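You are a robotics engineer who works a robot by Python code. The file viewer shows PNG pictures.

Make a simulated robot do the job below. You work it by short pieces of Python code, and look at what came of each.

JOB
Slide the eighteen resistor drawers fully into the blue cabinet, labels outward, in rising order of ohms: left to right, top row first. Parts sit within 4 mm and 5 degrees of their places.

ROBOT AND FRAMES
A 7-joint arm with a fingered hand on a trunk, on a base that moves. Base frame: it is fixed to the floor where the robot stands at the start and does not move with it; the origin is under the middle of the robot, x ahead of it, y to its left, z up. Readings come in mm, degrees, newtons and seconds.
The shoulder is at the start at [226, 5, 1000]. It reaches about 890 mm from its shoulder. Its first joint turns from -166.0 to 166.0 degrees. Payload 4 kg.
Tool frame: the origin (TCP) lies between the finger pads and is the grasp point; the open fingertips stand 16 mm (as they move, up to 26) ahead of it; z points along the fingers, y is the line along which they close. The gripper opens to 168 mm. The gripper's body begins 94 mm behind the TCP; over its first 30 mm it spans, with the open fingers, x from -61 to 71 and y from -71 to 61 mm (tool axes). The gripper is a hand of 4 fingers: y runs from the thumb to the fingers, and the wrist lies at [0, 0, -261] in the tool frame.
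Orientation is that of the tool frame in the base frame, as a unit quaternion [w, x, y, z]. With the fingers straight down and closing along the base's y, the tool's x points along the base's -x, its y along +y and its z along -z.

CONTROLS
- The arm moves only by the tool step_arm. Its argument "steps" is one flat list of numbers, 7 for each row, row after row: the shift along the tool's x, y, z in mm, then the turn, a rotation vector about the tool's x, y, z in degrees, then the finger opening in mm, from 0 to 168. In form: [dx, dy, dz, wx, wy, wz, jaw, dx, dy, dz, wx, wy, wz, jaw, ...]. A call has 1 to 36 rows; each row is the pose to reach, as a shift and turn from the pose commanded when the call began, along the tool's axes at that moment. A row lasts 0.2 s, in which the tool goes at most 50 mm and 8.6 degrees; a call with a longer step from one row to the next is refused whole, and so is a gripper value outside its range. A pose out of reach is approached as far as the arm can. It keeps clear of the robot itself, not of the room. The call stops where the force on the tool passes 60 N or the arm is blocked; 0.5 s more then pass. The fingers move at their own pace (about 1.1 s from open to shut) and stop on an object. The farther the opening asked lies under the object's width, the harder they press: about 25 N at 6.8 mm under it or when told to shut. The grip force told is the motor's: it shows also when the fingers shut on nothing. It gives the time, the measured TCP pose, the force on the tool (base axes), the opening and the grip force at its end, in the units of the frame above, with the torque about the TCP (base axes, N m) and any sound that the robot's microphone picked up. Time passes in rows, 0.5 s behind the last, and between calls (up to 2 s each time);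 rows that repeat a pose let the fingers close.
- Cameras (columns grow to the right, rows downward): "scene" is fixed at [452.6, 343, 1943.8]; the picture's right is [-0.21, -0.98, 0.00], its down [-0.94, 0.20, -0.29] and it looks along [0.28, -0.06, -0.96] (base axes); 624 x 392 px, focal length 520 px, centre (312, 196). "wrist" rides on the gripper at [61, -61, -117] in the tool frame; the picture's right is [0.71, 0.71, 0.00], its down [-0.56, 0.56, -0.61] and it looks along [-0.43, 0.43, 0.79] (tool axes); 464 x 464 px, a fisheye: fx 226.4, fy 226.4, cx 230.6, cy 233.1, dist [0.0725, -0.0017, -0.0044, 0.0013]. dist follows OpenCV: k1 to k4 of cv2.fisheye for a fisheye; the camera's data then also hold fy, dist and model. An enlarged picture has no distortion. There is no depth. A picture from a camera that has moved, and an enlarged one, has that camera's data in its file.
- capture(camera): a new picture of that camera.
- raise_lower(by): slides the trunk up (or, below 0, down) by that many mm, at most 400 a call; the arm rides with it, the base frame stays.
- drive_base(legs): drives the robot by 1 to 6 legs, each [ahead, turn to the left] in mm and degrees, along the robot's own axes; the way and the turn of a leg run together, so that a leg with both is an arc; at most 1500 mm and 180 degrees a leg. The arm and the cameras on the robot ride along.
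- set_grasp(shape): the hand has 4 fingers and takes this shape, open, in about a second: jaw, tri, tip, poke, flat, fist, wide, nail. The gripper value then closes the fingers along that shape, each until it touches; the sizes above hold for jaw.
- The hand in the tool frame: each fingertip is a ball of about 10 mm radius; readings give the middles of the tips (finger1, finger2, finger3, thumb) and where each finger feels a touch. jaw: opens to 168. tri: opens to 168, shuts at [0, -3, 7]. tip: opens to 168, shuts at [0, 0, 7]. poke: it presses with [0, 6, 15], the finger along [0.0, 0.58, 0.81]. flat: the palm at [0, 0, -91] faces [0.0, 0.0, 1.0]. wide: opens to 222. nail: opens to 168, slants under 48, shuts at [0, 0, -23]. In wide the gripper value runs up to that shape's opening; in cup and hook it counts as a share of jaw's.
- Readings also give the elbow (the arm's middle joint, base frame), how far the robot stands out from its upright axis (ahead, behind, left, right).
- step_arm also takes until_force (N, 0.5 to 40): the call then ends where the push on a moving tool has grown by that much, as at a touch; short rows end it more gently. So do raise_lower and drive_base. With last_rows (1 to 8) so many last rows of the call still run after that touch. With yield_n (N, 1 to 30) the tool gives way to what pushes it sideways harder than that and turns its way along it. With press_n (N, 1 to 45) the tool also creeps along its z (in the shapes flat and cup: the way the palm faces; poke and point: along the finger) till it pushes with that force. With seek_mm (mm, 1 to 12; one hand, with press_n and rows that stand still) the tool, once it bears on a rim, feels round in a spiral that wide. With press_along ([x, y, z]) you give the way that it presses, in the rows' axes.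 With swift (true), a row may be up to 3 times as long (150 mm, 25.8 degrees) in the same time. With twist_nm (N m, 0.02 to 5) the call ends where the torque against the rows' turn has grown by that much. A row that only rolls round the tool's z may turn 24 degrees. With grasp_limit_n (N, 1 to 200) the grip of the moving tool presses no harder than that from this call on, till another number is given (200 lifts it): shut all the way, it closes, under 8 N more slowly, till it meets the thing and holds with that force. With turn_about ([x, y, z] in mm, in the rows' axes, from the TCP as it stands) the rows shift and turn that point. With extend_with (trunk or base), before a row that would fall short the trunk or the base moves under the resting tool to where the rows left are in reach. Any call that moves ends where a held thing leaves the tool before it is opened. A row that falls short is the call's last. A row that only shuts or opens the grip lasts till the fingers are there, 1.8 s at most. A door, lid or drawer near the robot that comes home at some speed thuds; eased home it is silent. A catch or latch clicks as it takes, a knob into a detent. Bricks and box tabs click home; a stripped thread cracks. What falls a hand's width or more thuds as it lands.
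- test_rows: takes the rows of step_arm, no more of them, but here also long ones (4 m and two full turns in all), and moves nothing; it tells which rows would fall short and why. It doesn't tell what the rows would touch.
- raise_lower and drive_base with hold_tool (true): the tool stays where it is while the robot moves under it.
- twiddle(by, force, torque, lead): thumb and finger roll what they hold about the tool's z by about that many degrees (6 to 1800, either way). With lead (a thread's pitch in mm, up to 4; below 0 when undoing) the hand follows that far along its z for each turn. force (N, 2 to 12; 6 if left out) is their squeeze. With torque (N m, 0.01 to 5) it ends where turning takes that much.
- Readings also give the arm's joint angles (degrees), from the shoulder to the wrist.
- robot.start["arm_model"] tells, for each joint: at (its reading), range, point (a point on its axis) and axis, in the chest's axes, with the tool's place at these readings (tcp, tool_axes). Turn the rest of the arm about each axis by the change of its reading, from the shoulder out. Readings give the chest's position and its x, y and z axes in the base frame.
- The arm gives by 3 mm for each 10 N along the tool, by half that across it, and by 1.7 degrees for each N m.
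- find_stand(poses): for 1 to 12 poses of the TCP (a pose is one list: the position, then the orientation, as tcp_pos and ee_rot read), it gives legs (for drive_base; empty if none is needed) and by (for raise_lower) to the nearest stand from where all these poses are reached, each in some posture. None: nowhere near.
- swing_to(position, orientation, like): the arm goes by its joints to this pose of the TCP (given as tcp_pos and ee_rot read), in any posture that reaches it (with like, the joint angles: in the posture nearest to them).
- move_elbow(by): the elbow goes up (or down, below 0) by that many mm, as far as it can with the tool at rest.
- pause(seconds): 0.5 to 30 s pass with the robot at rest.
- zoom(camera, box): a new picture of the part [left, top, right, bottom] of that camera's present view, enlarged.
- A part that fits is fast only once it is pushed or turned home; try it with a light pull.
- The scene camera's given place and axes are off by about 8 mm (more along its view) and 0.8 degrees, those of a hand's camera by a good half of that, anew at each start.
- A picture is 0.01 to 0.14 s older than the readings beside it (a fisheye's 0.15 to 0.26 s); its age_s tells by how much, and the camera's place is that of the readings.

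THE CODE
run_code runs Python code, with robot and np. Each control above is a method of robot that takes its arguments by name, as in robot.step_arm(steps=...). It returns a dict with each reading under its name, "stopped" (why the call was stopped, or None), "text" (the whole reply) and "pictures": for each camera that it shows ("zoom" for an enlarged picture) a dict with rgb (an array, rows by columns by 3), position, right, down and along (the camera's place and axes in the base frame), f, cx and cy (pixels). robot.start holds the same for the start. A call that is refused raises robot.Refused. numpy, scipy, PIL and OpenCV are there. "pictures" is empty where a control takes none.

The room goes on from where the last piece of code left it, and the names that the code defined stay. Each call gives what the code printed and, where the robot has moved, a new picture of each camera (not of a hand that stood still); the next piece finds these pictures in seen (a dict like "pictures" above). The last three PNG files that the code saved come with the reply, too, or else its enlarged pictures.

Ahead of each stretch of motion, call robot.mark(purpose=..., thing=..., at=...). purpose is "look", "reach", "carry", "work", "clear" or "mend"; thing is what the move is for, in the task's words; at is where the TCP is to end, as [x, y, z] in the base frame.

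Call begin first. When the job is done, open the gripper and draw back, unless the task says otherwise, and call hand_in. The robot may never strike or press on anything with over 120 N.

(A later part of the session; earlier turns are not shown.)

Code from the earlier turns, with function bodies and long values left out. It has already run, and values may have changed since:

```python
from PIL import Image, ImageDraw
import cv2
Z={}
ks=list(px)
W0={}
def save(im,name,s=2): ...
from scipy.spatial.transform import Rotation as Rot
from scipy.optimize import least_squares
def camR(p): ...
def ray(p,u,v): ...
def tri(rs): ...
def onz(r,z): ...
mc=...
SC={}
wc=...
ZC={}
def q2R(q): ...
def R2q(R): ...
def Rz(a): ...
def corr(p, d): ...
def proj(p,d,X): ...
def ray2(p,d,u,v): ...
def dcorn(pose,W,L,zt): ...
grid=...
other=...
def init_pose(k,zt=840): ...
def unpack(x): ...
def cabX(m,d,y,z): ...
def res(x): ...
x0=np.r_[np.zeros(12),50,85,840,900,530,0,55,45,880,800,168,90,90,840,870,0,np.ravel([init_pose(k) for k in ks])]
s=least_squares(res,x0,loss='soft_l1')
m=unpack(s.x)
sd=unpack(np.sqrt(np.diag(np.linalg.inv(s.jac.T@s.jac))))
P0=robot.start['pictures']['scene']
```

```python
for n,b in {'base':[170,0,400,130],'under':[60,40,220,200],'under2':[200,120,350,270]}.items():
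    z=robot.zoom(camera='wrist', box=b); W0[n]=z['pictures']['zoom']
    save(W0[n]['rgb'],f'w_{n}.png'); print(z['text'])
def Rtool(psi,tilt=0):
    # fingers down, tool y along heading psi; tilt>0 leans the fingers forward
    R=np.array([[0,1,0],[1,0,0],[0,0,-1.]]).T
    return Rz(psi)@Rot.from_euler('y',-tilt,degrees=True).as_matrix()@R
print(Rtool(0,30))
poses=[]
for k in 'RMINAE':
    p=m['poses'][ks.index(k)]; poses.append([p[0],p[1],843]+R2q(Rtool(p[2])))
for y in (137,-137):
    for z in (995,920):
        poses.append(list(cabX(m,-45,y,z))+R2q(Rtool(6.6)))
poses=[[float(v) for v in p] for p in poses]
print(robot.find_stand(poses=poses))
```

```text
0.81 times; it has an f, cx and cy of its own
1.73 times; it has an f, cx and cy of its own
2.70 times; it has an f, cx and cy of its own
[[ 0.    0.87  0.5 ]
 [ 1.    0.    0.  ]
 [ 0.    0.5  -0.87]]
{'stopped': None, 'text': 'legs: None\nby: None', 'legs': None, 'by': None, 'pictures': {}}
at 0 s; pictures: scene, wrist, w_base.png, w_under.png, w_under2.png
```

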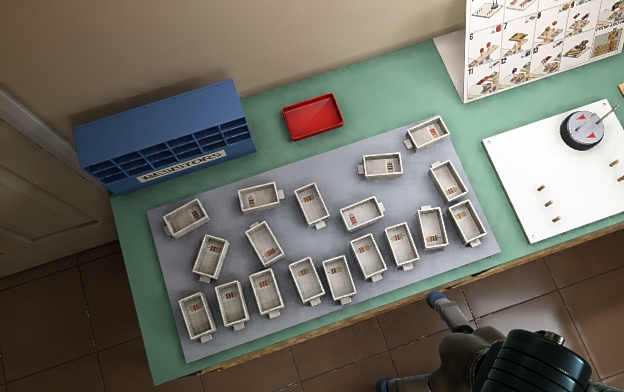

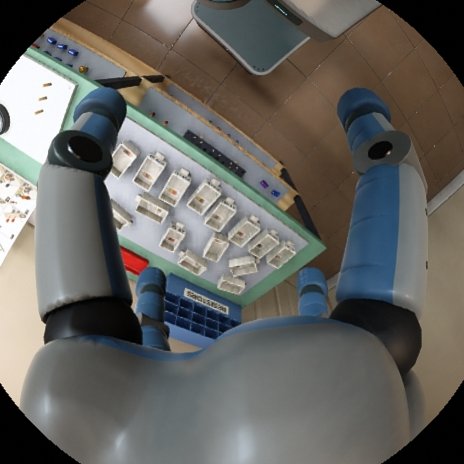

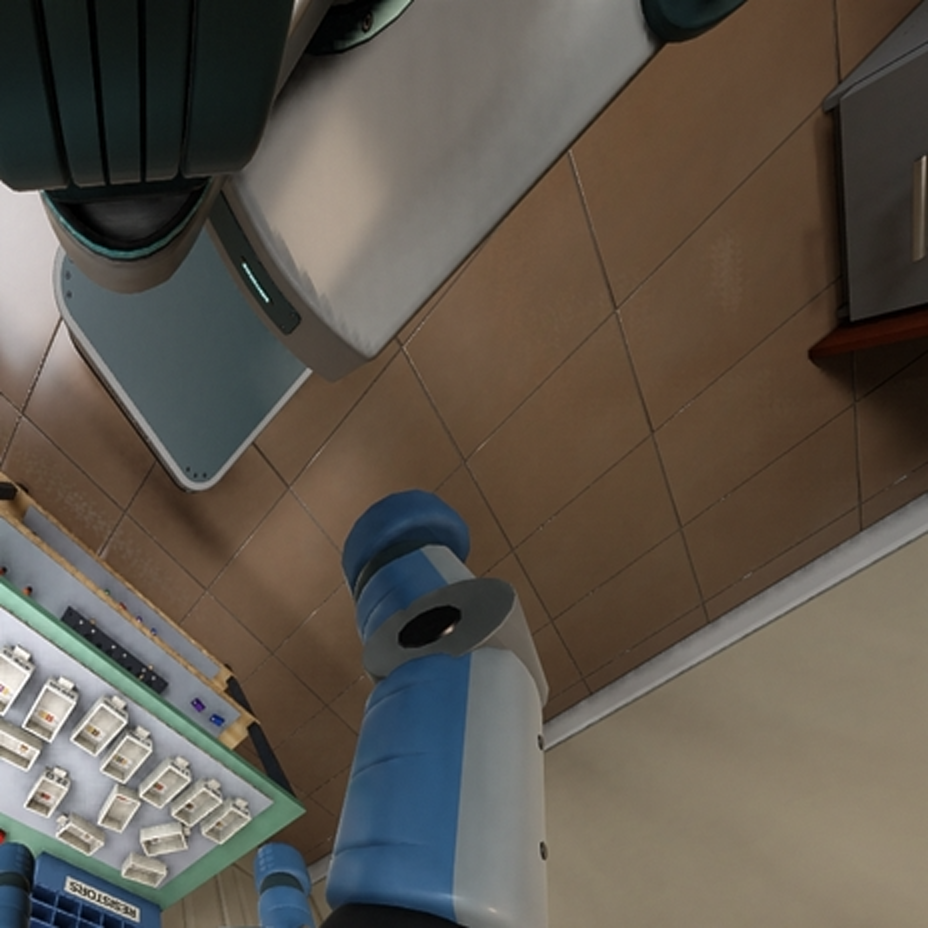

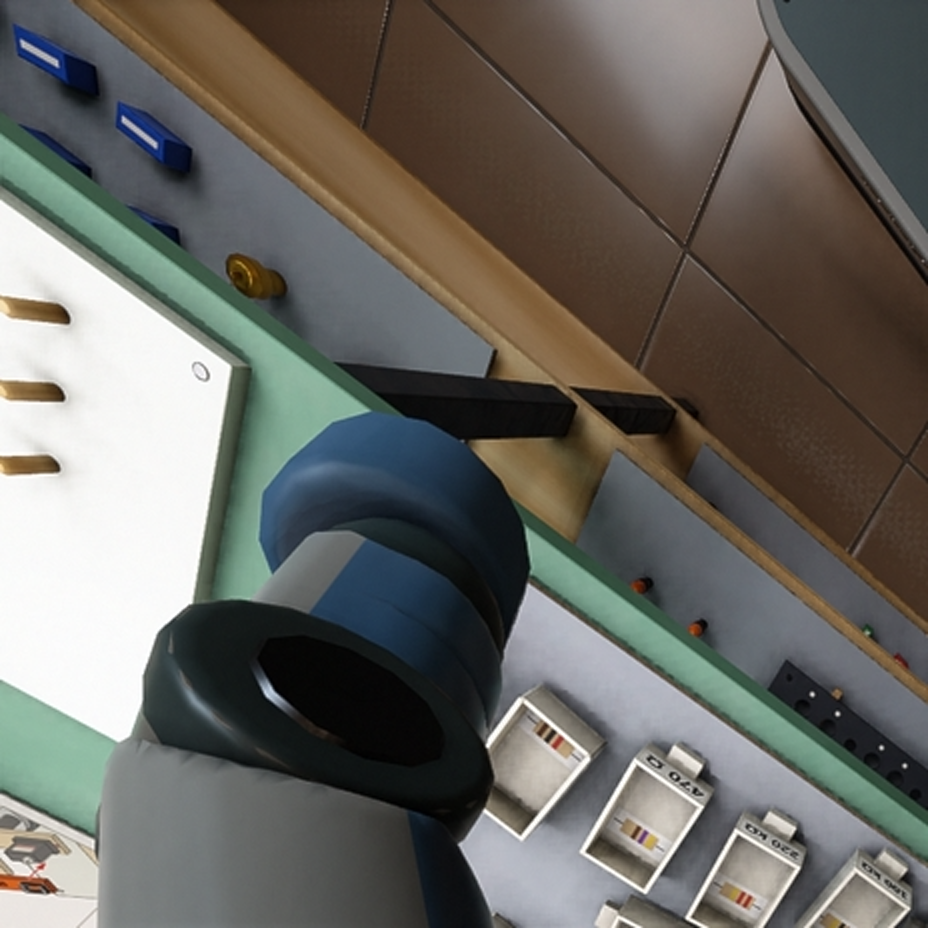

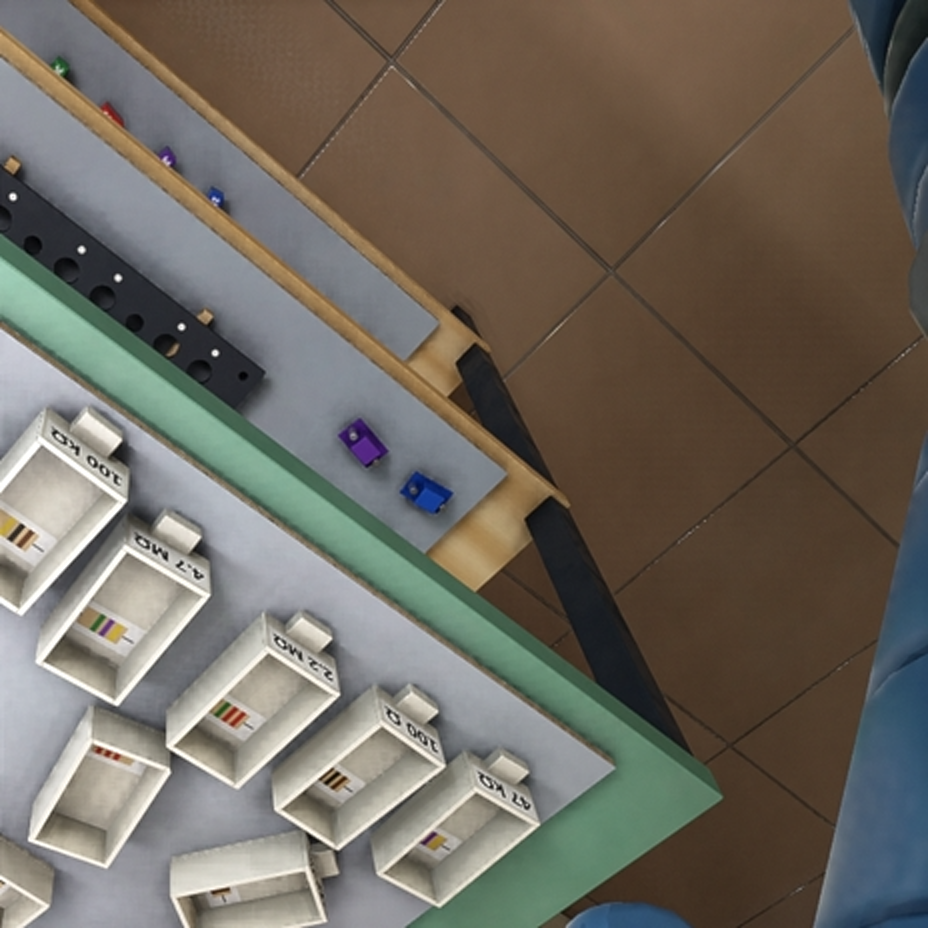

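```python
def wz(n,u,v,z): return onz(ray2(W0[n],m['dw'],u/2,v/2),z)
for z in (150,200,250,300):
    print(z,[wz('base',*q,z)[:2] for q in [(195,491),(180,486),(215,484),(310,372),(60,315),(55,275),(120,400)]])
print('wall',wz('base',548,725,0),wz('base',927,492,0))
print('cupboard',wz('base',828,105,0),wz('base',810,355,800))
print('leg foot',wz('under2',457,306,0),wz('under',690,402,0))
for z in (50,100,150): print('low shelf',z,wz('under2',490,348,z),wz('under2',90,0,z))
for z in (400,450,500): print('mid shelf',z,wz('under2',570,503,z),wz('under2',0,28,z))
print('table',wz('under2',722,797,805))
for z in (700,800,900): print('trunk',z,[wz('base',*q,z)[:2] for q in [(372,358),(332,381),(660,45)]])
am=robot.start['arm_model']
def fk(q,chest=np.zeros(3),Rc=np.eye(3)):
    R=np.eye(3);t=np.zeros(3);pts=[]
    for i in range(7):
        p=np.array(am['point'][i]);a=np.array(am['axis'][i]);a=a/np.linalg.norm(a)
        pts.append(Rc@(R@p+t)+chest)
        Ri=Rot.from_rotvec(a*np.radians(q[i]-am['at'][i])).as_matrix()
        t=R@(p-Ri@p)+t;R=R@Ri
    return Rc@(R@np.array(am['tcp'])+t)+chest, Rc@R@np.array(am['tool_axes']).T, np.array(pts)
print(fk(am['at'],np.array(robot.start['chest position'])))
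for q3,q4 in [(60,2),(70,2),(70,10),(65,20),(60,30),(55,40),(80,10),(75,30)]:
    p,R,pts=fk([0,0,q3,q4,0,180-q3-q4,0]); print(q3,q4,p,R[:,2])
for sub in ([0],[1],[2],[3],[6],[7],[8],[0,6],[0,7],[0,8],[1,2,6,8]):
    print(sub, robot.find_stand(poses=[poses[i] for i in sub])['text'].replace('\n',' '))
```

```text
150 [array([221.75, 205.01]), array([242.19, 170.62]), array([177.27, 230.08]), array([-88.45, 226.84]), array([ 236.11, -210.26]), array([ 202.72, -247.77]), array([238.26, -39.51])]
200 [array([226.11, 201.38]), array([245.69, 168.43]), array([183.49, 225.39]), array([-71.11, 222.3 ]), array([ 239.87, -196.5 ]), array([ 207.87, -232.44]), array([241.93, -32.91])]
250 [array([230.46, 197.75]), array([249.18, 166.24]), array([189.71, 220.71]), array([-53.76, 217.75]), array([ 243.62, -182.74]), array([ 213.03, -217.11]), array([245.59, -26.3 ])]
300 [array([234.82, 194.12]), array([252.68, 164.04]), array([195.93, 216.03]), array([-36.42, 213.2 ]), array([ 247.37, -168.98]), array([ 218.18, -201.78]), array([249.25, -19.69])]
wall [-337.06 1830.69    0.  ] [-1273.75  1703.06     0.  ]
cupboard [-1009.2    626.33     0.  ] [-216.18  505.32  800.  ]
leg foot [449.12 681.07   0.  ] [ 543.58 -138.14    0.  ]
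low shelf 50 [447.19 723.02  50.  ] [510.85 189.62  50.  ]
low shelf 100 [442.49 699.65 100.  ] [503.7  186.86 100.  ]
low shelf 150 [437.8  676.29 150.  ] [496.55 184.1  150.  ]
mid shelf 400 [447.91 722.05 400.  ] [516.55 138.11 400.  ]
mid shelf 450 [441.44 690.07 450.  ] [506.45 137.06 450.  ]
mid shelf 500 [434.97 658.09 500.  ] [496.34 136.01 500.  ]
table [442.87 693.15 805.  ]
trunk 700 [array([ 45.59, 218.05]), array([ 87.4 , 202.08]), array([-208.22,  218.02])]
trunk 800 [array([ 89.09, 202.56]), array([124.41, 189.07]), array([-125.31,  202.54])]
trunk 900 [array([132.6 , 187.07]), array([161.42, 176.06]), array([-42.39, 187.05])]
(array([ 385.6,  178.7, 1229.3]), array([[-1.,  0.,  0.],
       [ 0.,  1.,  0.],
       [ 0.,  0., -1.]]), array([[  60.4,   -1.2,  920.5],
       [ 226.3,    4.3, 1000.5],
       [ 226.3,    4.3, 1080.3],
       [ 217.4,   -5.5, 1344.7],
       [ 339.2,  127.8, 1460.7],
       [ 385.6,  178.6, 1490. ],
       [ 385.6,  178.6, 1420. ]]))
60 2 [707.15   0.01   5.61] [ 0.  0. -1.]
70 2 [746.07   0.02 -81.97] [ 0.  0. -1.]
70 10 [ 760.6     0.03 -119.53] [ 0.  0. -1.]
65 20 [ 761.1     0.03 -121.55] [ 0.  0. -1.]
60 30 [ 757.52    0.03 -124.63] [ 0.  0. -1.]
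55 40 [ 749.91    0.03 -128.75] [ 0.  0. -1.]
80 10 [ 776.97    0.04 -214.49] [ 0.  0. -1.]
75 30 [ 774.61    0.05 -266.81] [ 0.  0. -1.]
[0] legs: [[150.0, 0.0]] by: 0.0
[1] legs: [[75.0, 0.0]] by: 0.0
[2] legs: [] by: 0.0
[3] legs: [[0.0, 63.4], [335.4, 0.0], [0.0, -63.4]] by: 0.0
[6] legs: [[0.0, 76.0], [618.5, 0.0], [0.0, -76.0]] by: 0.0
[7] legs: [[0.0, 74.1], [546.0, 0.0], [0.0, -74.1]] by: 0.0
[8] legs: [[0.0, 68.2], [403.9, 0.0], [0.0, -68.2]] by: 0.0
[0, 6] legs: None by: None
[0, 7] legs: [[0.0, 68.2], [403.9, 0.0], [0.0, -68.2]] by: 0.0
[0, 8] legs: [[0.0, 18.4], [237.2, 0.0], [0.0, -18.4]] by: 0.0
[1, 2, 6, 8] legs: None by: None
at 0 s; pictures: scene, wrist
```

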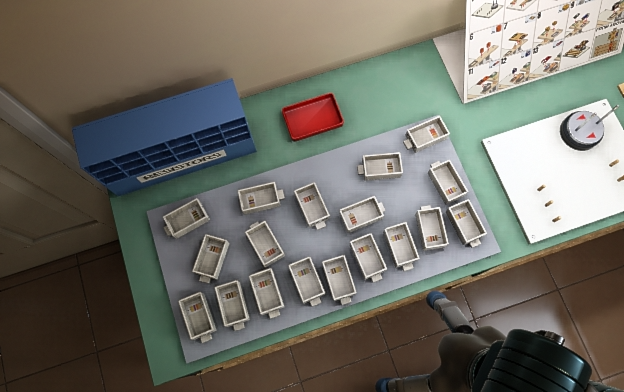

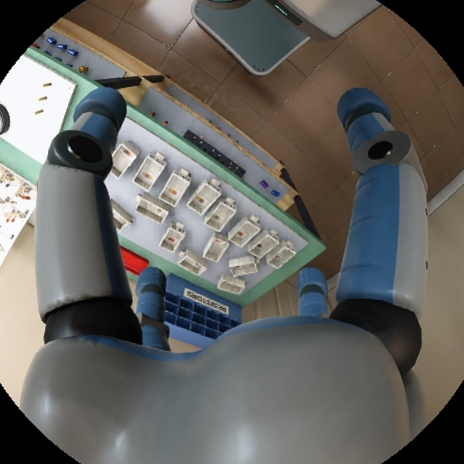

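```python
nrm=np.array([np.cos(np.radians(6.2)),np.sin(np.radians(6.2))]);tan_=np.array([-nrm[1],nrm[0]])
goal=nrm*(516.4-287)+tan_*335
rho=100;al=68
for _ in range(20):
    a,b=np.radians(al),np.radians(6.2)
    rest=goal-rho*np.array([np.sin(a)-np.sin(b),np.cos(b)-np.cos(a)]); al=np.degrees(np.arctan2(rest[1],rest[0]))
legs=[[0,float(al)],[float(np.linalg.norm(rest)),0],[float(rho*np.radians(al-6.2)),float(6.2-al)]]
print(goal,legs)
robot.mark(purpose='reach',thing='resistor drawers',at=[555,578,1229])
r=robot.drive_base(legs=legs); print(r['text'])
r=robot.set_grasp(shape='tip'); print(r['text'])
```

```text
[191.88 357.82] [[0, 69.61912213653615], [312.8088234049672, 0], [110.68724900069766, -63.419122136536146]]
t: 7.9
tcp_pos: [560.1, 572.9, 1227.3]
ee_rot: [0.0, -0.054, 0.999, 0.0]
ft_force: [0.0, 0.3, 0.4]
wrist_torque: [-0.03, -0.03, 0.02]
finger_gap: 168.2
finger_force: 0.2
shape: jaw
fingertips: [[93.3, 0.7, 6.4], [0.4, 93.2, 6.6], [-93.1, 0.0, 7.0], [0.5, -93.0, 6.6]]
joint angles: [-1.9, -45.7, -10.7, 77.7, 0.0, 113.0, -42.4]
elbow: [413.3, 369.7, 1343.0]
trunk travel left (down, up): [-564.0, 26.0]
robot x, y, heading: [193.5, 351.5, 6.0]
stands out: [490.0, 262.0, 285.0, 267.0]
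chest position: [196.1, 353.2, 1078.9]
chest axes: [[0.9944, 0.1061, 0.0002], [-0.1061, 0.9944, -0.0003], [-0.0002, 0.0003, 1.0]]
t: 8.8
tcp_pos: [560.5, 572.6, 1227.3]
ee_rot: [0.0, -0.054, 0.999, 0.0]
ft_force: [-0.9, -0.3, 2.0]
wrist_torque: [-0.02, 0.02, -0.02]
finger_gap: 168.2
finger_force: 0.0
shape: tip
fingertips: [[121.4, -0.3, -9.7], [0.4, 93.2, 6.6], [-120.7, -0.9, -10.2], [0.5, -93.0, 6.6]]
joint angles: [-1.9, -45.7, -10.7, 77.7, 0.0, 113.0, -42.4]
elbow: [413.3, 369.7, 1343.0]
trunk travel left (down, up): [-564.0, 26.0]
robot x, y, heading: [193.5, 351.5, 6.0]
stands out: [520.0, 262.0, 285.0, 267.0]
chest position: [196.3, 353.0, 1078.9]
chest axes: [[0.9943, 0.1062, 0.0], [-0.1062, 0.9943, -0.0001], [0.0, 0.0001, 1.0]]
at 9 s; pictures: scene, wrist
```

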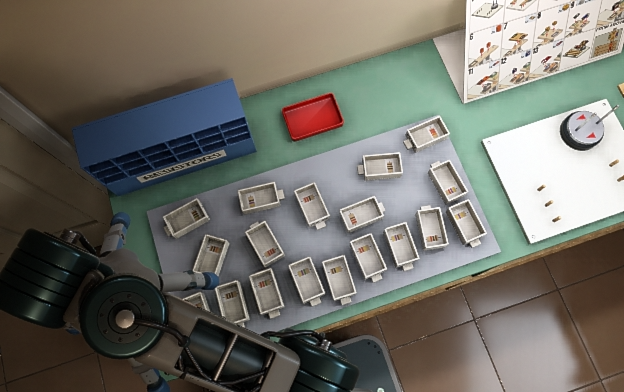

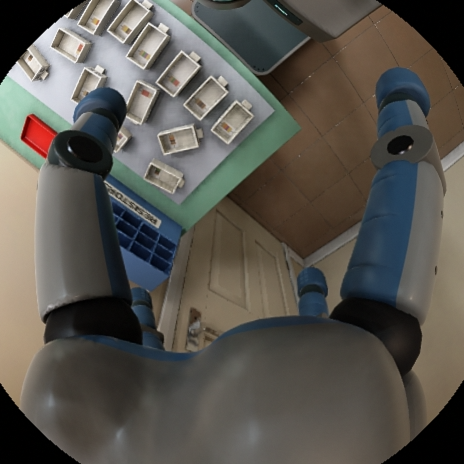

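```python
print(r['ee_rot'], r['tcp_pos'])
def zoom_pts(cam,pic,d,X,pad=6,minw=0):
    P=proj(pic,d,X); l,t=P.min(0)-pad; rr,b=P.max(0)+pad
    h,w=pic['rgb'].shape[:2]
    if rr-l<minw: c=(l+rr)/2;l,rr=c-minw/2,c+minw/2
    box=[float(max(0,l)),float(max(0,t)),float(min(w,rr)),float(min(h,b))]
    return robot.zoom(camera=cam,box=[int(round(v)) for v in box])['pictures']['zoom']
def dbox(pose,m):
    c=dcorn(pose,m['W'],m['L'],m['zt']); return np.vstack([c,c-[0,0,32],Rz(pose[2])@np.array([-15,0,-25])+[pose[0],pose[1],m['zt']]])
PW=seen['wrist']
V1={k:zoom_pts('wrist',PW,m['dw'],dbox(m['poses'][ks.index(k)],m)) for k in 'ABCDEJKNP'}
V1['cab']=robot.zoom(camera='wrist',box=[100,170,200,290])['pictures']['zoom']
def overlay(pic,d,segs,s=1,col=(255,0,0)):
    im=cv2.resize(pic['rgb'],None,fx=s,fy=s,interpolation=cv2.INTER_CUBIC) if s!=1 else pic['rgb'].copy()
    for a,b in segs:
        P=proj(pic,d,np.linspace(a,b,8))*s-.5
        if np.abs(P).max()<1e4: cv2.polylines(im,[np.round(P*16).astype(np.int32)],False,col,1,cv2.LINE_AA,4)
    return im
def mont(ims,nc,name):
    h=max(i.shape[0] for i in ims);w=max(i.shape[1] for i in ims)
    nr=-(-len(ims)//nc);o=np.zeros((h*nr,w*nc,3),np.uint8)
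    for n,i in enumerate(ims): o[n//nc*h:n//nc*h+i.shape[0],n%nc*w:n%nc*w+i.shape[1]]=i
    Image.fromarray(o).save(name)
ims=[]
for k in 'ABCDJN':
    c=dcorn(m['poses'][ks.index(k)],m['W'],m['L'],m['zt'])
    ims.append(overlay(V1[k],m['dw'],[(c[i],c[(i+1)%4]) for i in range(4)]))
mont(ims,3,'a.png'); save(V1['cab']['rgb'],'b.png')
```

```text
[0.0, -0.054, 0.999, 0.0] [560.5, 572.6, 1227.3]
at 9 s; pictures: a.png, b.png
```

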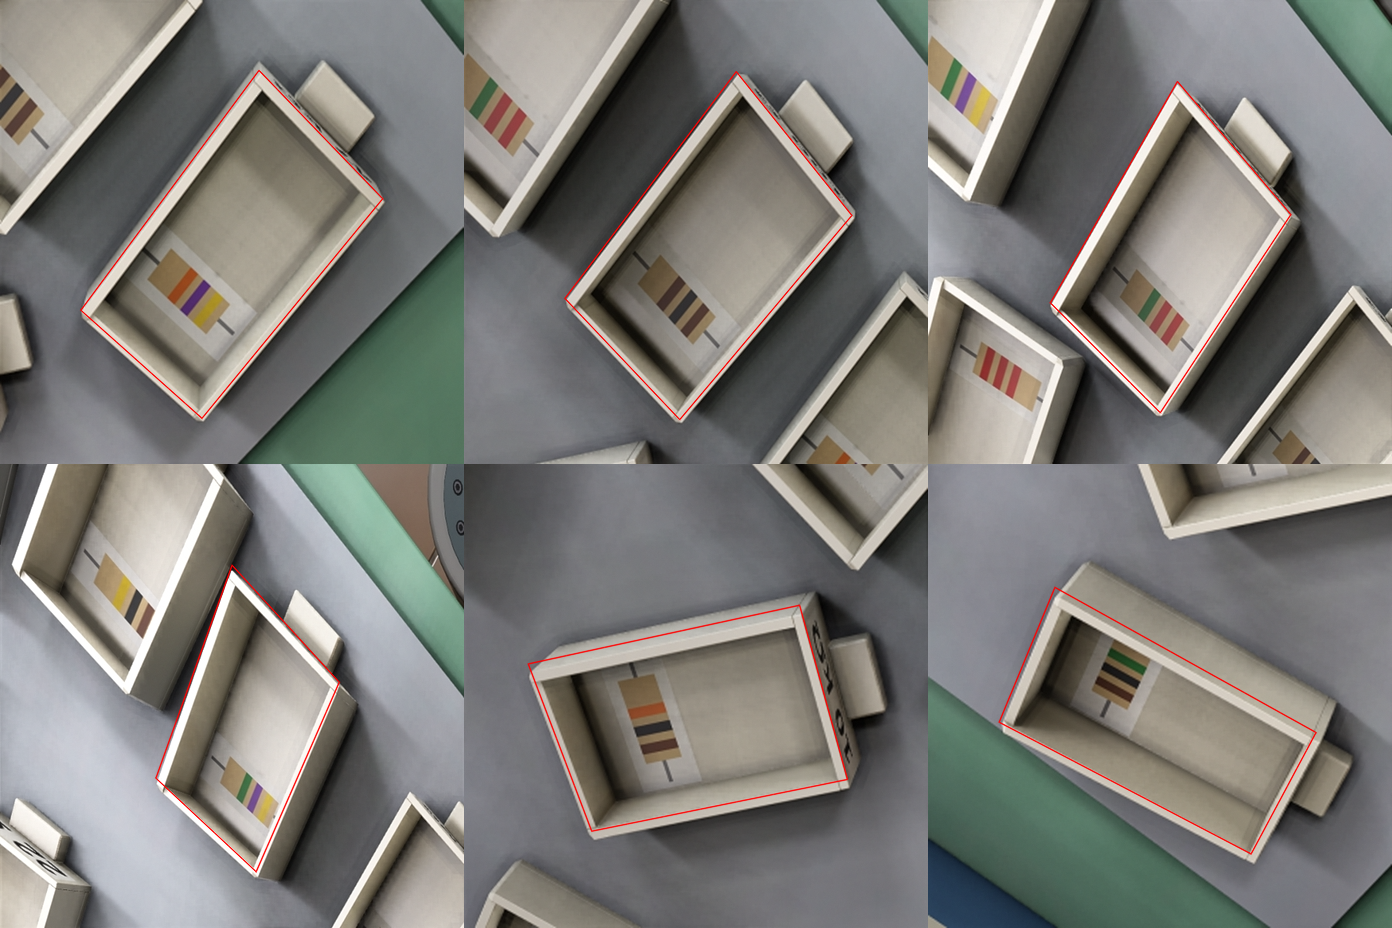

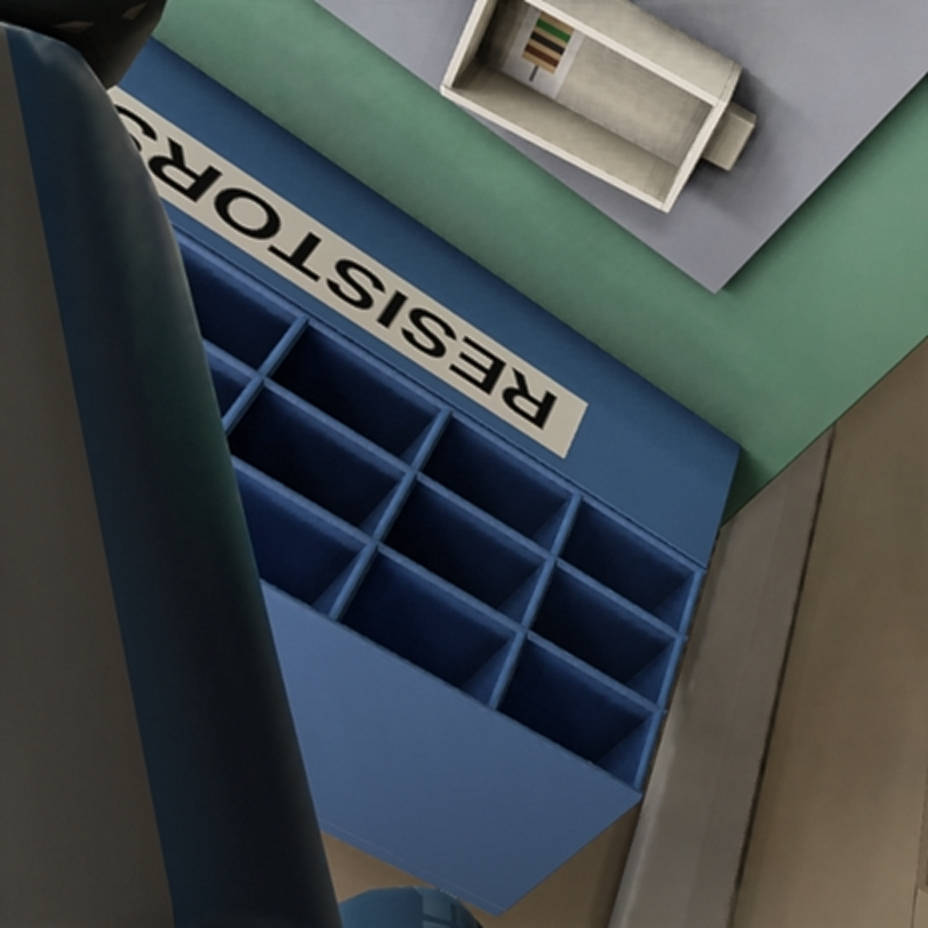

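```python
from scipy.ndimage import map_coordinates, gaussian_filter
def gray(pic):
    if '_g' not in pic: pic['_g']=gaussian_filter(pic['rgb'].astype(float).mean(2),0.7)
    return pic['_g']
def meas_edge(pic,d,A,B,inward,n=12,search=5,lo=.12,hi=.88,minc=2.0,g=None):
    # edge A-B; 'inward' is a 3D direction toward the brighter side; gives (s, point, normal, contrast)
    g=gray(pic) if g is None else g; h,w=g.shape; out=[]
    ss=np.linspace(lo,hi,n); X=A[None]+ss[:,None]*(B-A)[None]
    P=proj(pic,d,X);T=proj(pic,d,X+(B-A)*0.01)-P;T/=np.linalg.norm(T,axis=1)[:,None]
    N=np.c_[-T[:,1],T[:,0]]; I=proj(pic,d,X+inward*0.5)-P
    N*=np.sign((N*I).sum(1))[:,None]
    o=np.arange(-search-1,search+1.01,0.25);tt=np.arange(-3,3.1,1.)
    for s,p,t,nn in zip(ss,P,T,N):
        if not(search+4<p[0]<w-search-4 and search+4<p[1]<h-search-4): continue
        Q=p[None,None]+o[:,None,None]*nn+tt[None,:,None]*t-.5
        pr=map_coordinates(g,[Q[...,1],Q[...,0]],order=1).mean(1)
        gr=(pr[8:]-pr[:-8])/2; oo=o[4:-4]
        i=int(np.argmax(gr*np.exp(-.5*(oo/(1.5*search))**2)))
        while 0<i<len(gr)-1 and max(gr[i-1],gr[i+1])>gr[i]: i+=1 if gr[i+1]>gr[i-1] else -1
        if i<2 or i>len(gr)-3 or gr[i]<minc: continue
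        wv=np.clip(gr[max(0,i-4):i+5]-0.6*gr[i],0,None); c=(wv*oo[max(0,i-4):i+5]).sum()/wv.sum()
        out.append((s,p+c*nn,nn,gr[i]))
    return out
def rim_edges(W,L,t,tf):
    E=[];a=np.array
    for s in (1,-1):
        E.append((a([0,s*W/2,0.]),a([L,s*W/2,0.]),a([0,-s,0.])))
        E.append((a([tf,s*(W/2-t),0.]),a([L-t,s*(W/2-t),0.]),a([0,s,0.])))
    E.append((a([0,-W/2,0.]),a([0,W/2,0.]),a([1.,0,0])))
    E.append((a([tf,-W/2+t,0.]),a([tf,W/2-t,0.]),a([-1.,0,0])))
    E.append((a([L,-W/2,0.]),a([L,W/2,0.]),a([-1.,0,0])))
    E.append((a([L-t,-W/2+t,0.]),a([L-t,W/2-t,0.]),a([1.,0,0])))
    return E
def sign_edges(G):
    a=np.array;sw,s0,s1=G['sw'],G['s0'],G['s1']
    return [(a([0,-sw,s0]),a([0,sw,s0]),a([0,0,1.])),(a([0,-sw,s1]),a([0,sw,s1]),a([0,0,-1.])),(a([0,sw,s0]),a([0,sw,s1]),a([0,-1.,0])),(a([0,-sw,s0]),a([0,-sw,s1]),a([0,1.,0]))]
G=dict(ds=m['ds'].copy(),dw=m['dw'].copy(),W=m['W'],L=m['L'],t=3.,tf=3.,zt=m['zt'],cab=np.r_[cabX(m,m['dp'],0,0)[:2],m['cab'][2]],sw=m['sw'],s0=m['s0'],s1=m['s1'])
for i,k in enumerate(ks): G[k]=m['poses'][i].copy()
def obj_edges(G,k):
    if k=='sign': R=Rz(G['cab'][2]);o=np.r_[G['cab'][:2],0];E=sign_edges(G)
    else: R=Rz(G[k][2]);o=np.r_[G[k][:2],G['zt']];E=rim_edges(G['W'],G['L'],G['t'],G['tf'])
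    return [(R@A+o,R@B+o,R@n) for A,B,n in E]
def dcam(G,v): return G['ds'] if v=='s' else G['dw']+G.get('v'+v,np.zeros(6))
SHOTS=[] # (pic, view, object)
for k in ks: SHOTS.append((Z[k],'s',k))
for n in ('c0','c1','c2'): SHOTS.append((ZC[n],'s','sign'))
for n,kk in {'l':'ABCDJKN','m':'GFEDLPK','cab':['sign','N']}.items():
    for k in kk: SHOTS.append((W0[n],'0',k))
for k in 'ABCDEJKN': SHOTS.append((V1[k],'1',k))
SHOTS.append((V1['cab'],'1','sign'))
def measure(G,shots,mm=2.0):
    OBS=[]
    for pic,v,k in shots:
        d=dcam(G,v);E=obj_edges(G,k);o,R=corr(pic,d)
        sc=pic['f']/max(((E[0][0]-o)@R)[2],1)
        ei=[];ss=[];pp=[];nn=[];ww=[]
        for e,(A,B,n) in enumerate(E):
            for s,p,N,c in meas_edge(pic,d,A,B,n,n=(24 if k=='sign' and e<2 else 8),search=max(2,mm*sc),lo=.06 if k=='sign' else .12,hi=.94 if k=='sign' else .88,minc=8 if k=='sign' else 2.5):
                ei.append(e);ss.append(s);pp.append(p);nn.append(N);ww.append(min(1,c/8))
        if len(ei): OBS.append((pic,v,k,np.array(ei),np.array(ss),np.array(pp),np.array(nn),np.array(ww)/max(0.35,0.12*sc)))
    return OBS
def obs_res(G,ob):
    pic,v,k,ei,ss,pp,nn,ww=ob;E=obj_edges(G,k)
    A=np.array([e[0] for e in E])[ei];B=np.array([e[1] for e in E])[ei]
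    return ((proj(pic,dcam(G,v),A+ss[:,None]*(B-A))-pp)*nn).sum(1)*ww
SV=np.array([.3,.3,.3,.04,.04,.04])
def solve(G,OBS,free,extra=None,verbose=True):
    for k in free:
        if k not in G: G[k]=np.zeros(6)
    sz=[np.size(G[k]) for k in free];ix=np.r_[0,np.cumsum(sz)]
    def un(x):
        H=dict(G)
        for k,a,b in zip(free,ix[:-1],ix[1:]): H[k]=x[a:b] if np.ndim(G[k]) else x[a]
        return H
    x=np.concatenate([np.atleast_1d(G[k]) for k in free]).astype(float)
    def prior(H):
        r=[H['ds']/[5,5,9,.5,.5,.5],H['dw']/[2.5,2.5,4,.3,.3,.3]]+[H[k]/SV for k in free if k[0]=='v']
        if extra: r.append(extra(H))
        return np.concatenate(r)
    for it in range(6):
        H=un(x);r0=[obs_res(H,o) for o in OBS];p0=prior(H)
        off=np.r_[0,np.cumsum([len(a) for a in r0])];J=np.zeros((off[-1]+len(p0),len(x)))
        for k,a,b in zip(free,ix[:-1],ix[1:]):
            dep=[i for i,o in enumerate(OBS) if (o[2]==k if k in ks else o[1]==k[1:] if k[0]=='v' else True)]
            for j in range(a,b):
                y=x.copy();y[j]+=1e-3;H2=un(y)
                for i in dep: J[off[i]:off[i+1],j]=(obs_res(H2,OBS[i])-r0[i])/1e-3
                J[off[-1]:,j]=(prior(H2)-p0)/1e-3
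        r=np.concatenate(r0);w=np.r_[0.5/np.sqrt(1+(r/1.5)**2),np.ones(len(p0))];r=np.r_[r,p0]
        Hs=(J*w[:,None]).T@(J*w[:,None])+1e-6*np.eye(len(x));x=x-np.linalg.solve(Hs,(J*w[:,None]).T@(r*w))
    H=un(x);sd=un(np.sqrt(np.diag(np.linalg.inv(Hs))))
    if verbose:
        print('n',off[-1],'median',np.median(np.abs(r[:off[-1]])))
        for k in free:
            if k not in ks: print(k,np.round(H[k],2),np.round(sd[k],2))
    return H
free=['ds','dw','W','L','t','tf','zt','cab','sw','s0','s1','v0','v1']+ks
import time;t0=time.time()
for mm in (2.5,1.5,1.0):
    OBS=measure(G,SHOTS,mm); G=solve(G,OBS,free,verbose=mm==1.0)
print(time.time()-t0)
for k in ks: print(k,G[k])
ims=[overlay(p,dcam(G,v),[e[:2] for e in obj_edges(G,k)]) for p,v,k in SHOTS if v=='1']
mont(ims,3,'a.png')
```

```text
Traceback (most recent call last):
  File "code11", line 101, in <module>
    OBS=measure(G,SHOTS,mm); G=solve(G,OBS,free,verbose=mm==1.0)
  File "code11", line 55, in measure
    d=dcam(G,v);E=obj_edges(G,k);o,R=corr(pic,d)
                  ~~~~~~~~~^^^^^
  File "code11", line 42, in obj_edges
    else: R=Rz(G[k][2]);o=np.r_[G[k][:2],G['zt']];E=rim_edges(G['W'],G['L'],G['t'],G['tf'])
                                                    ~~~~~~~~~^^^^^^^^^^^^^^^^^^^^^^^^^^^^^^
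  File "code11", line 28, in rim_edges
    E.append((a([0,s*W/2,0.]),a([L,s*W/2,0.]),a([0,-s,0.])))
                              ~^^^^^^^^^^^^^^
ValueError: setting an array element with a sequence. The requested array has an inhomogeneous shape after 1 dimensions. The detected shape was (3,) + inhomogeneous part.
at 9 s; pictures: none, as the robot has not moved
```

```python
G['wid']=m['W'];G['len']=m['L'];G.pop('W')
def obj_edges(G,k):
    if k=='sign': R=Rz(G['cab'][2]);o=np.r_[G['cab'][:2],0];E=sign_edges(G)
    else: R=Rz(G[k][2]);o=np.r_[G[k][:2],G['zt']];E=rim_edges(G['wid'],G['len'],G['t'],G['tf'])
    return [(R@A+o,R@B+o,R@n) for A,B,n in E]
free=['ds','dw','wid','len','t','tf','zt','cab','sw','s0','s1','v0','v1']+ks
t0=time.time()
for mm in (2.5,1.5,1.0):
    OBS=measure(G,SHOTS,mm); G=solve(G,OBS,free,verbose=mm==1.0)
print(time.time()-t0)
for k in ks: print(k,G[k])
ims=[overlay(p,dcam(G,v),[e[:2] for e in obj_edges(G,k)]) for p,v,k in SHOTS if v=='1']
mont(ims,3,'a.png')
```

```text
n 2807 median 0.4071109375057463
ds [ 4.41  4.98 -7.72 -0.33 -1.02  0.2 ] [2.61 2.48 3.27 0.07 0.05 0.08]
dw [-0.64  1.1   2.88 -0.41 -0.18 -0.18] [2.25 2.28 3.49 0.04 0.07 0.07]
wid 50.05 0.07
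len 84.72 0.12
t 3.07 0.02
tf 2.91 0.03
zt 841.78 3.36
cab [895.17 562.1    6.84] [2.81 2.8  0.09]
sw 100.01 0.17
s0 838.33 3.37
s1 874.5 3.36
v0 [ 0.01 -0.02  0.04 -0.02  0.01 -0.04] [0.3  0.28 0.27 0.03 0.03 0.03]
v1 [-0.02  0.04 -0.03  0.01 -0.01  0.03] [0.3  0.28 0.27 0.03 0.03 0.03]
16.438002109527588
A [525.71 575.04  10.11]
B [534.73 502.47   5.12]
C [544.39 424.62   7.11]
D [551.02 333.63  10.33]
E [539.95 269.08   4.76]
F [573.26 193.48  10.1 ]
G [582.28 120.85   5.08]
H [686.74  47.29 176.83]
I [601.93 -36.23  11.09]
J [647.91 554.69 -28.01]
K [ 728.33  427.68 -161.55]
L [716.64 151.67 100.18]
M [ 782.24   -5.08 -166.72]
N [769.45 615.46 -71.8 ]
O [795.35 366.05  91.49]
P [712.53 287.54  11.1 ]
Q [814.31 162.09 -97.08]
R [854.49  39.95 -77.63]
at 9 s; pictures: a.png
```

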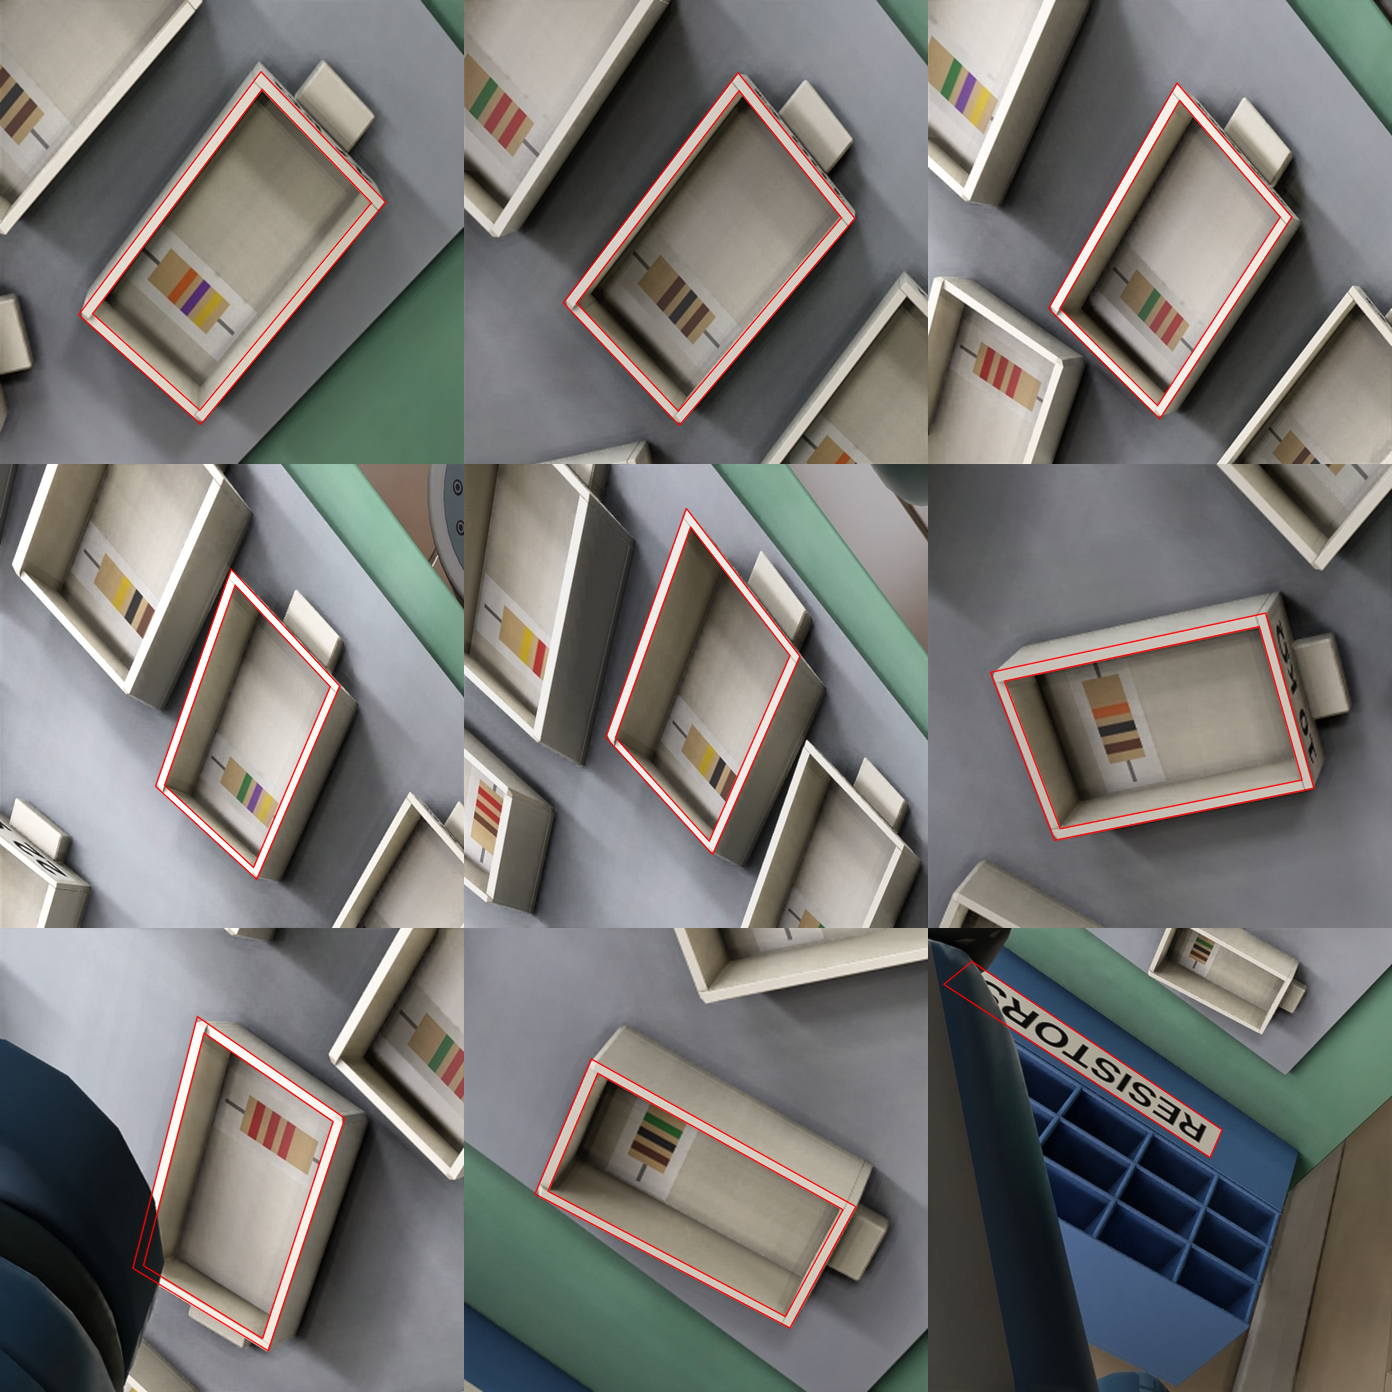

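```python
ZC['cab1']=V1['cab']
grid.update({('cab1',3,0):(305,318),('cab1',2,0):(449,410),('cab1',1,0):(578,493),('cab1',0,0):(702,569),('cab1',3,1):(262,377),('cab1',2,1):(413,472),('cab1',1,1):(555,559),('cab1',0,1):(681,637),('cab1',2,2):(375,542),('cab1',1,2):(525,631),('cab1',0,2):(663,711)})
other[('cab1','pL')]=(741,446)
def camn(n): return (W0[n],dcam(G,'0')) if n in W0 else (ZC[n],dcam(G,'1') if n=='cab1' else G['ds'])
def cabP(d,y,z): return Rz(G['cab'][2])@np.array([d,y,0.])+[G['cab'][0],G['cab'][1],z]
def rs(x):
    d0,y0,pu,pz,z0,ztab,hw,D,ztop=x;r=[]
    for (n,i,j),q in grid.items(): r.append(proj(*camn(n),cabP(d0,y0+(3-i)*pu,z0+j*pz))[0]-(np.array(q)+.5)/2)
    for (n,t),q in other.items():
        s=1 if t[-1]=='L' else -1
        if t[0]=='p': r.append(proj(*camn(n),cabP(0,s*hw,ztab))[0]-(np.array(q)+.5)/2)
        if t[0]=='t': r.append(proj(*camn(n),cabP(D,s*hw,ztop))[0]-(np.array(q)+.5)/2)
    return np.concatenate(r)
s=least_squares(rs,[0,0,55,37,885,802,168,90,1000],loss='soft_l1');print(s.x,np.sqrt(np.mean(s.fun**2)))
def dloc(k,X): return (X-np.r_[G[k][:2],G['zt']])@Rz(G[k][2])
def onplane(r,p0,n):
    o,d=r; return o+d*((p0-o)@n)/(d@n)
def sray(k,u,v):
    i=ks.index(k)%6; ox,oy=(i%3)*510,(i//3)*510
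    return ray2(Z[k],G['ds'],(u-ox+.5)/1.3+116,(v-oy+.5)/1.3)
def fp(k,r): return dloc(k,onplane(r,np.r_[G[k][:2],G['zt']],Rz(G[k][2])[:,0]))
for q in [(1115,781),(1192,918),(1137,812),(1169,876)]: print('R',fp('R',sray('R',*q)))
for q in [(186,115),(318,208),(222,148),(281,188)]: print('G',fp('G',ray2(W0['m'],dcam(G,'0'),q[0]/2,q[1]/2)))
for q in [(366,645),(474,697),(394,668),(443,693)]: print('P',fp('P',ray2(W0['m'],dcam(G,'0'),q[0]/2,q[1]/2)))
for k,a,b in [('G',(270,456),(296,157)),('G',(344,433),(239,118)),('P',(305,966),(455,668)),('P',(370,938),(406,645))]:
    X,e=tri([sray(k,*a),ray2(W0['m'],dcam(G,'0'),b[0]/2,b[1]/2)]);print('tab',k,dloc(k,X),e)
z=robot.zoom(camera='scene',box=[404,122,430,152])['pictures']['zoom']
save(cv2.resize(Z['R']['rgb'][120:340,150:370],None,fx=2,fy=2,interpolation=cv2.INTER_CUBIC),'a.png')
save(W0['m']['rgb'][40:140,60:180],'b.png',8)
```

```text
[  0.43  -0.37  55.42  37.33 885.34 803.   167.88  90.4  998.84] 0.6443647458299332
R [  0.    24.08 -29.24]
R [  0.   -25.79 -27.5 ]
R [  0.    10.96 -25.1 ]
R [ -0.   -10.85 -27.53]
G [  0.   -24.55 -30.21]
G [ -0.    24.04 -31.33]
G [  0.  -10.2 -25.8]
G [ -0.    11.12 -27.2 ]
P [ -0.   -24.41 -30.18]
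P [ -0.    24.7  -31.22]
P [ -0.   -10.7  -24.75]
P [ -0.   11.6 -24.3]
tab G [-12.32  10.21 -27.79] [np.float64(0.4103473067816607), np.float64(0.4103473067816402)]
tab G [-12.93 -10.6  -24.26] [np.float64(0.16676161228722736), np.float64(0.16676161228720215)]
tab P [-13.45  10.27 -25.57] [np.float64(0.10927361909942417), np.float64(0.10927361909950443)]
tab P [-12.95 -10.86 -25.73] [np.float64(0.7463177436648178), np.float64(0.7463177436647318)]
at 9 s; pictures: a.png, b.png
```

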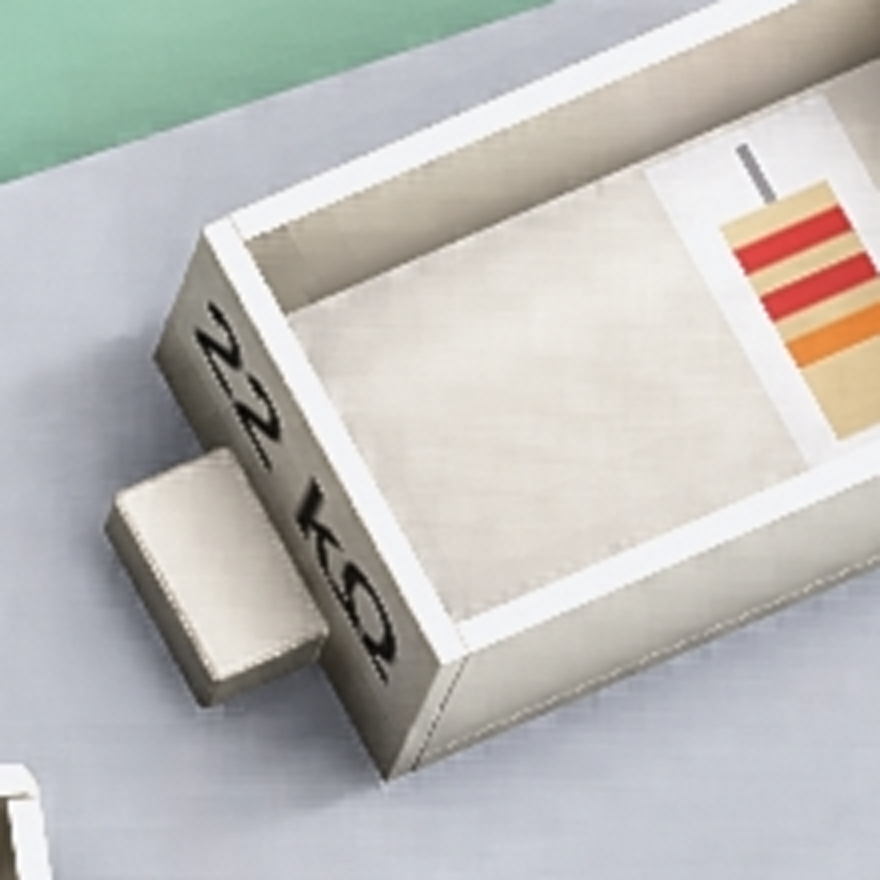

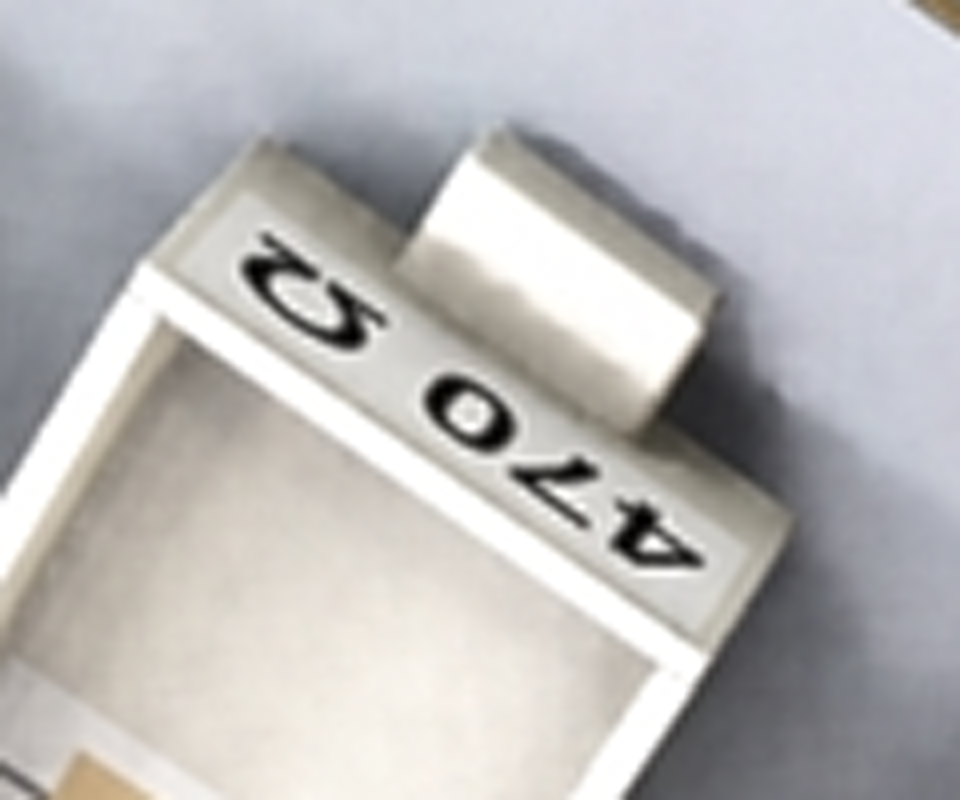

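```python
PS=seen['scene']
def toolpose(pw):
    # tool pose from the wrist camera's data (finer than ee_rot)
    Rc=camR(pw); R=Rc@RC_T.T; return np.array(pw['position'],float)-R@PC_T,R
p0=robot.start['pictures']['wrist']; R0=q2R(robot.start['ee_rot'])
RC_T=R0.T@camR(p0); PC_T=R0.T@(np.array(p0['position'])-robot.start['tcp_pos']); print(RC_T*100,PC_T)
R1=q2R(r['ee_rot']); print(R1.T@camR(PW)*100,R1.T@(np.array(PW['position'])-r['tcp_pos']))
tips=np.array(r['fingertips'])@R1.T+r['tcp_pos']
ims=[]
for i in (1,2,3):
    z=zoom_pts('scene',PS,G['ds'],tips[i][None],pad=30)
    im=z['rgb'].copy();c=proj(z,G['ds'],tips[i])[0];o,R=corr(z,G['ds']);sc=z['f']/((tips[i]-o)@R)[2]
    cv2.circle(im,tuple(int(v) for v in c),int(10*sc),(255,0,0),1);ims.append(im[:,80:544])
for i in (0,1,2,3):
    z=zoom_pts('wrist',PW,G['dw'],tips[i][None],pad=45)
    im=z['rgb'].copy();o,R=corr(z,G['dw']);d=tips[i]-o;d/=np.linalg.norm(d);a=np.cross(d,[1,0,0]);a/=np.linalg.norm(a);b=np.cross(d,a)
    C=np.array([tips[i]+10*(a*np.cos(t)+b*np.sin(t)) for t in np.linspace(0,6.283,40)])
    cv2.polylines(im,[proj(z,G['dw'],C).astype(np.int32)],True,(255,0,0),1);ims.append(im)
mont(ims,4,'a.png')
```

```text
[[ 70.48 -56.   -43.55]
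 [ 70.94  55.61  43.3 ]
 [ -0.02 -61.41  78.92]] [  61.02  -61.68 -116.3 ]
[[ 70.61 -55.88 -43.49]
 [ 70.81  55.69  43.41]
 [ -0.04 -61.45  78.89]] [  61.92  -61.79 -117.3 ]
at 9 s; pictures: a.png
```

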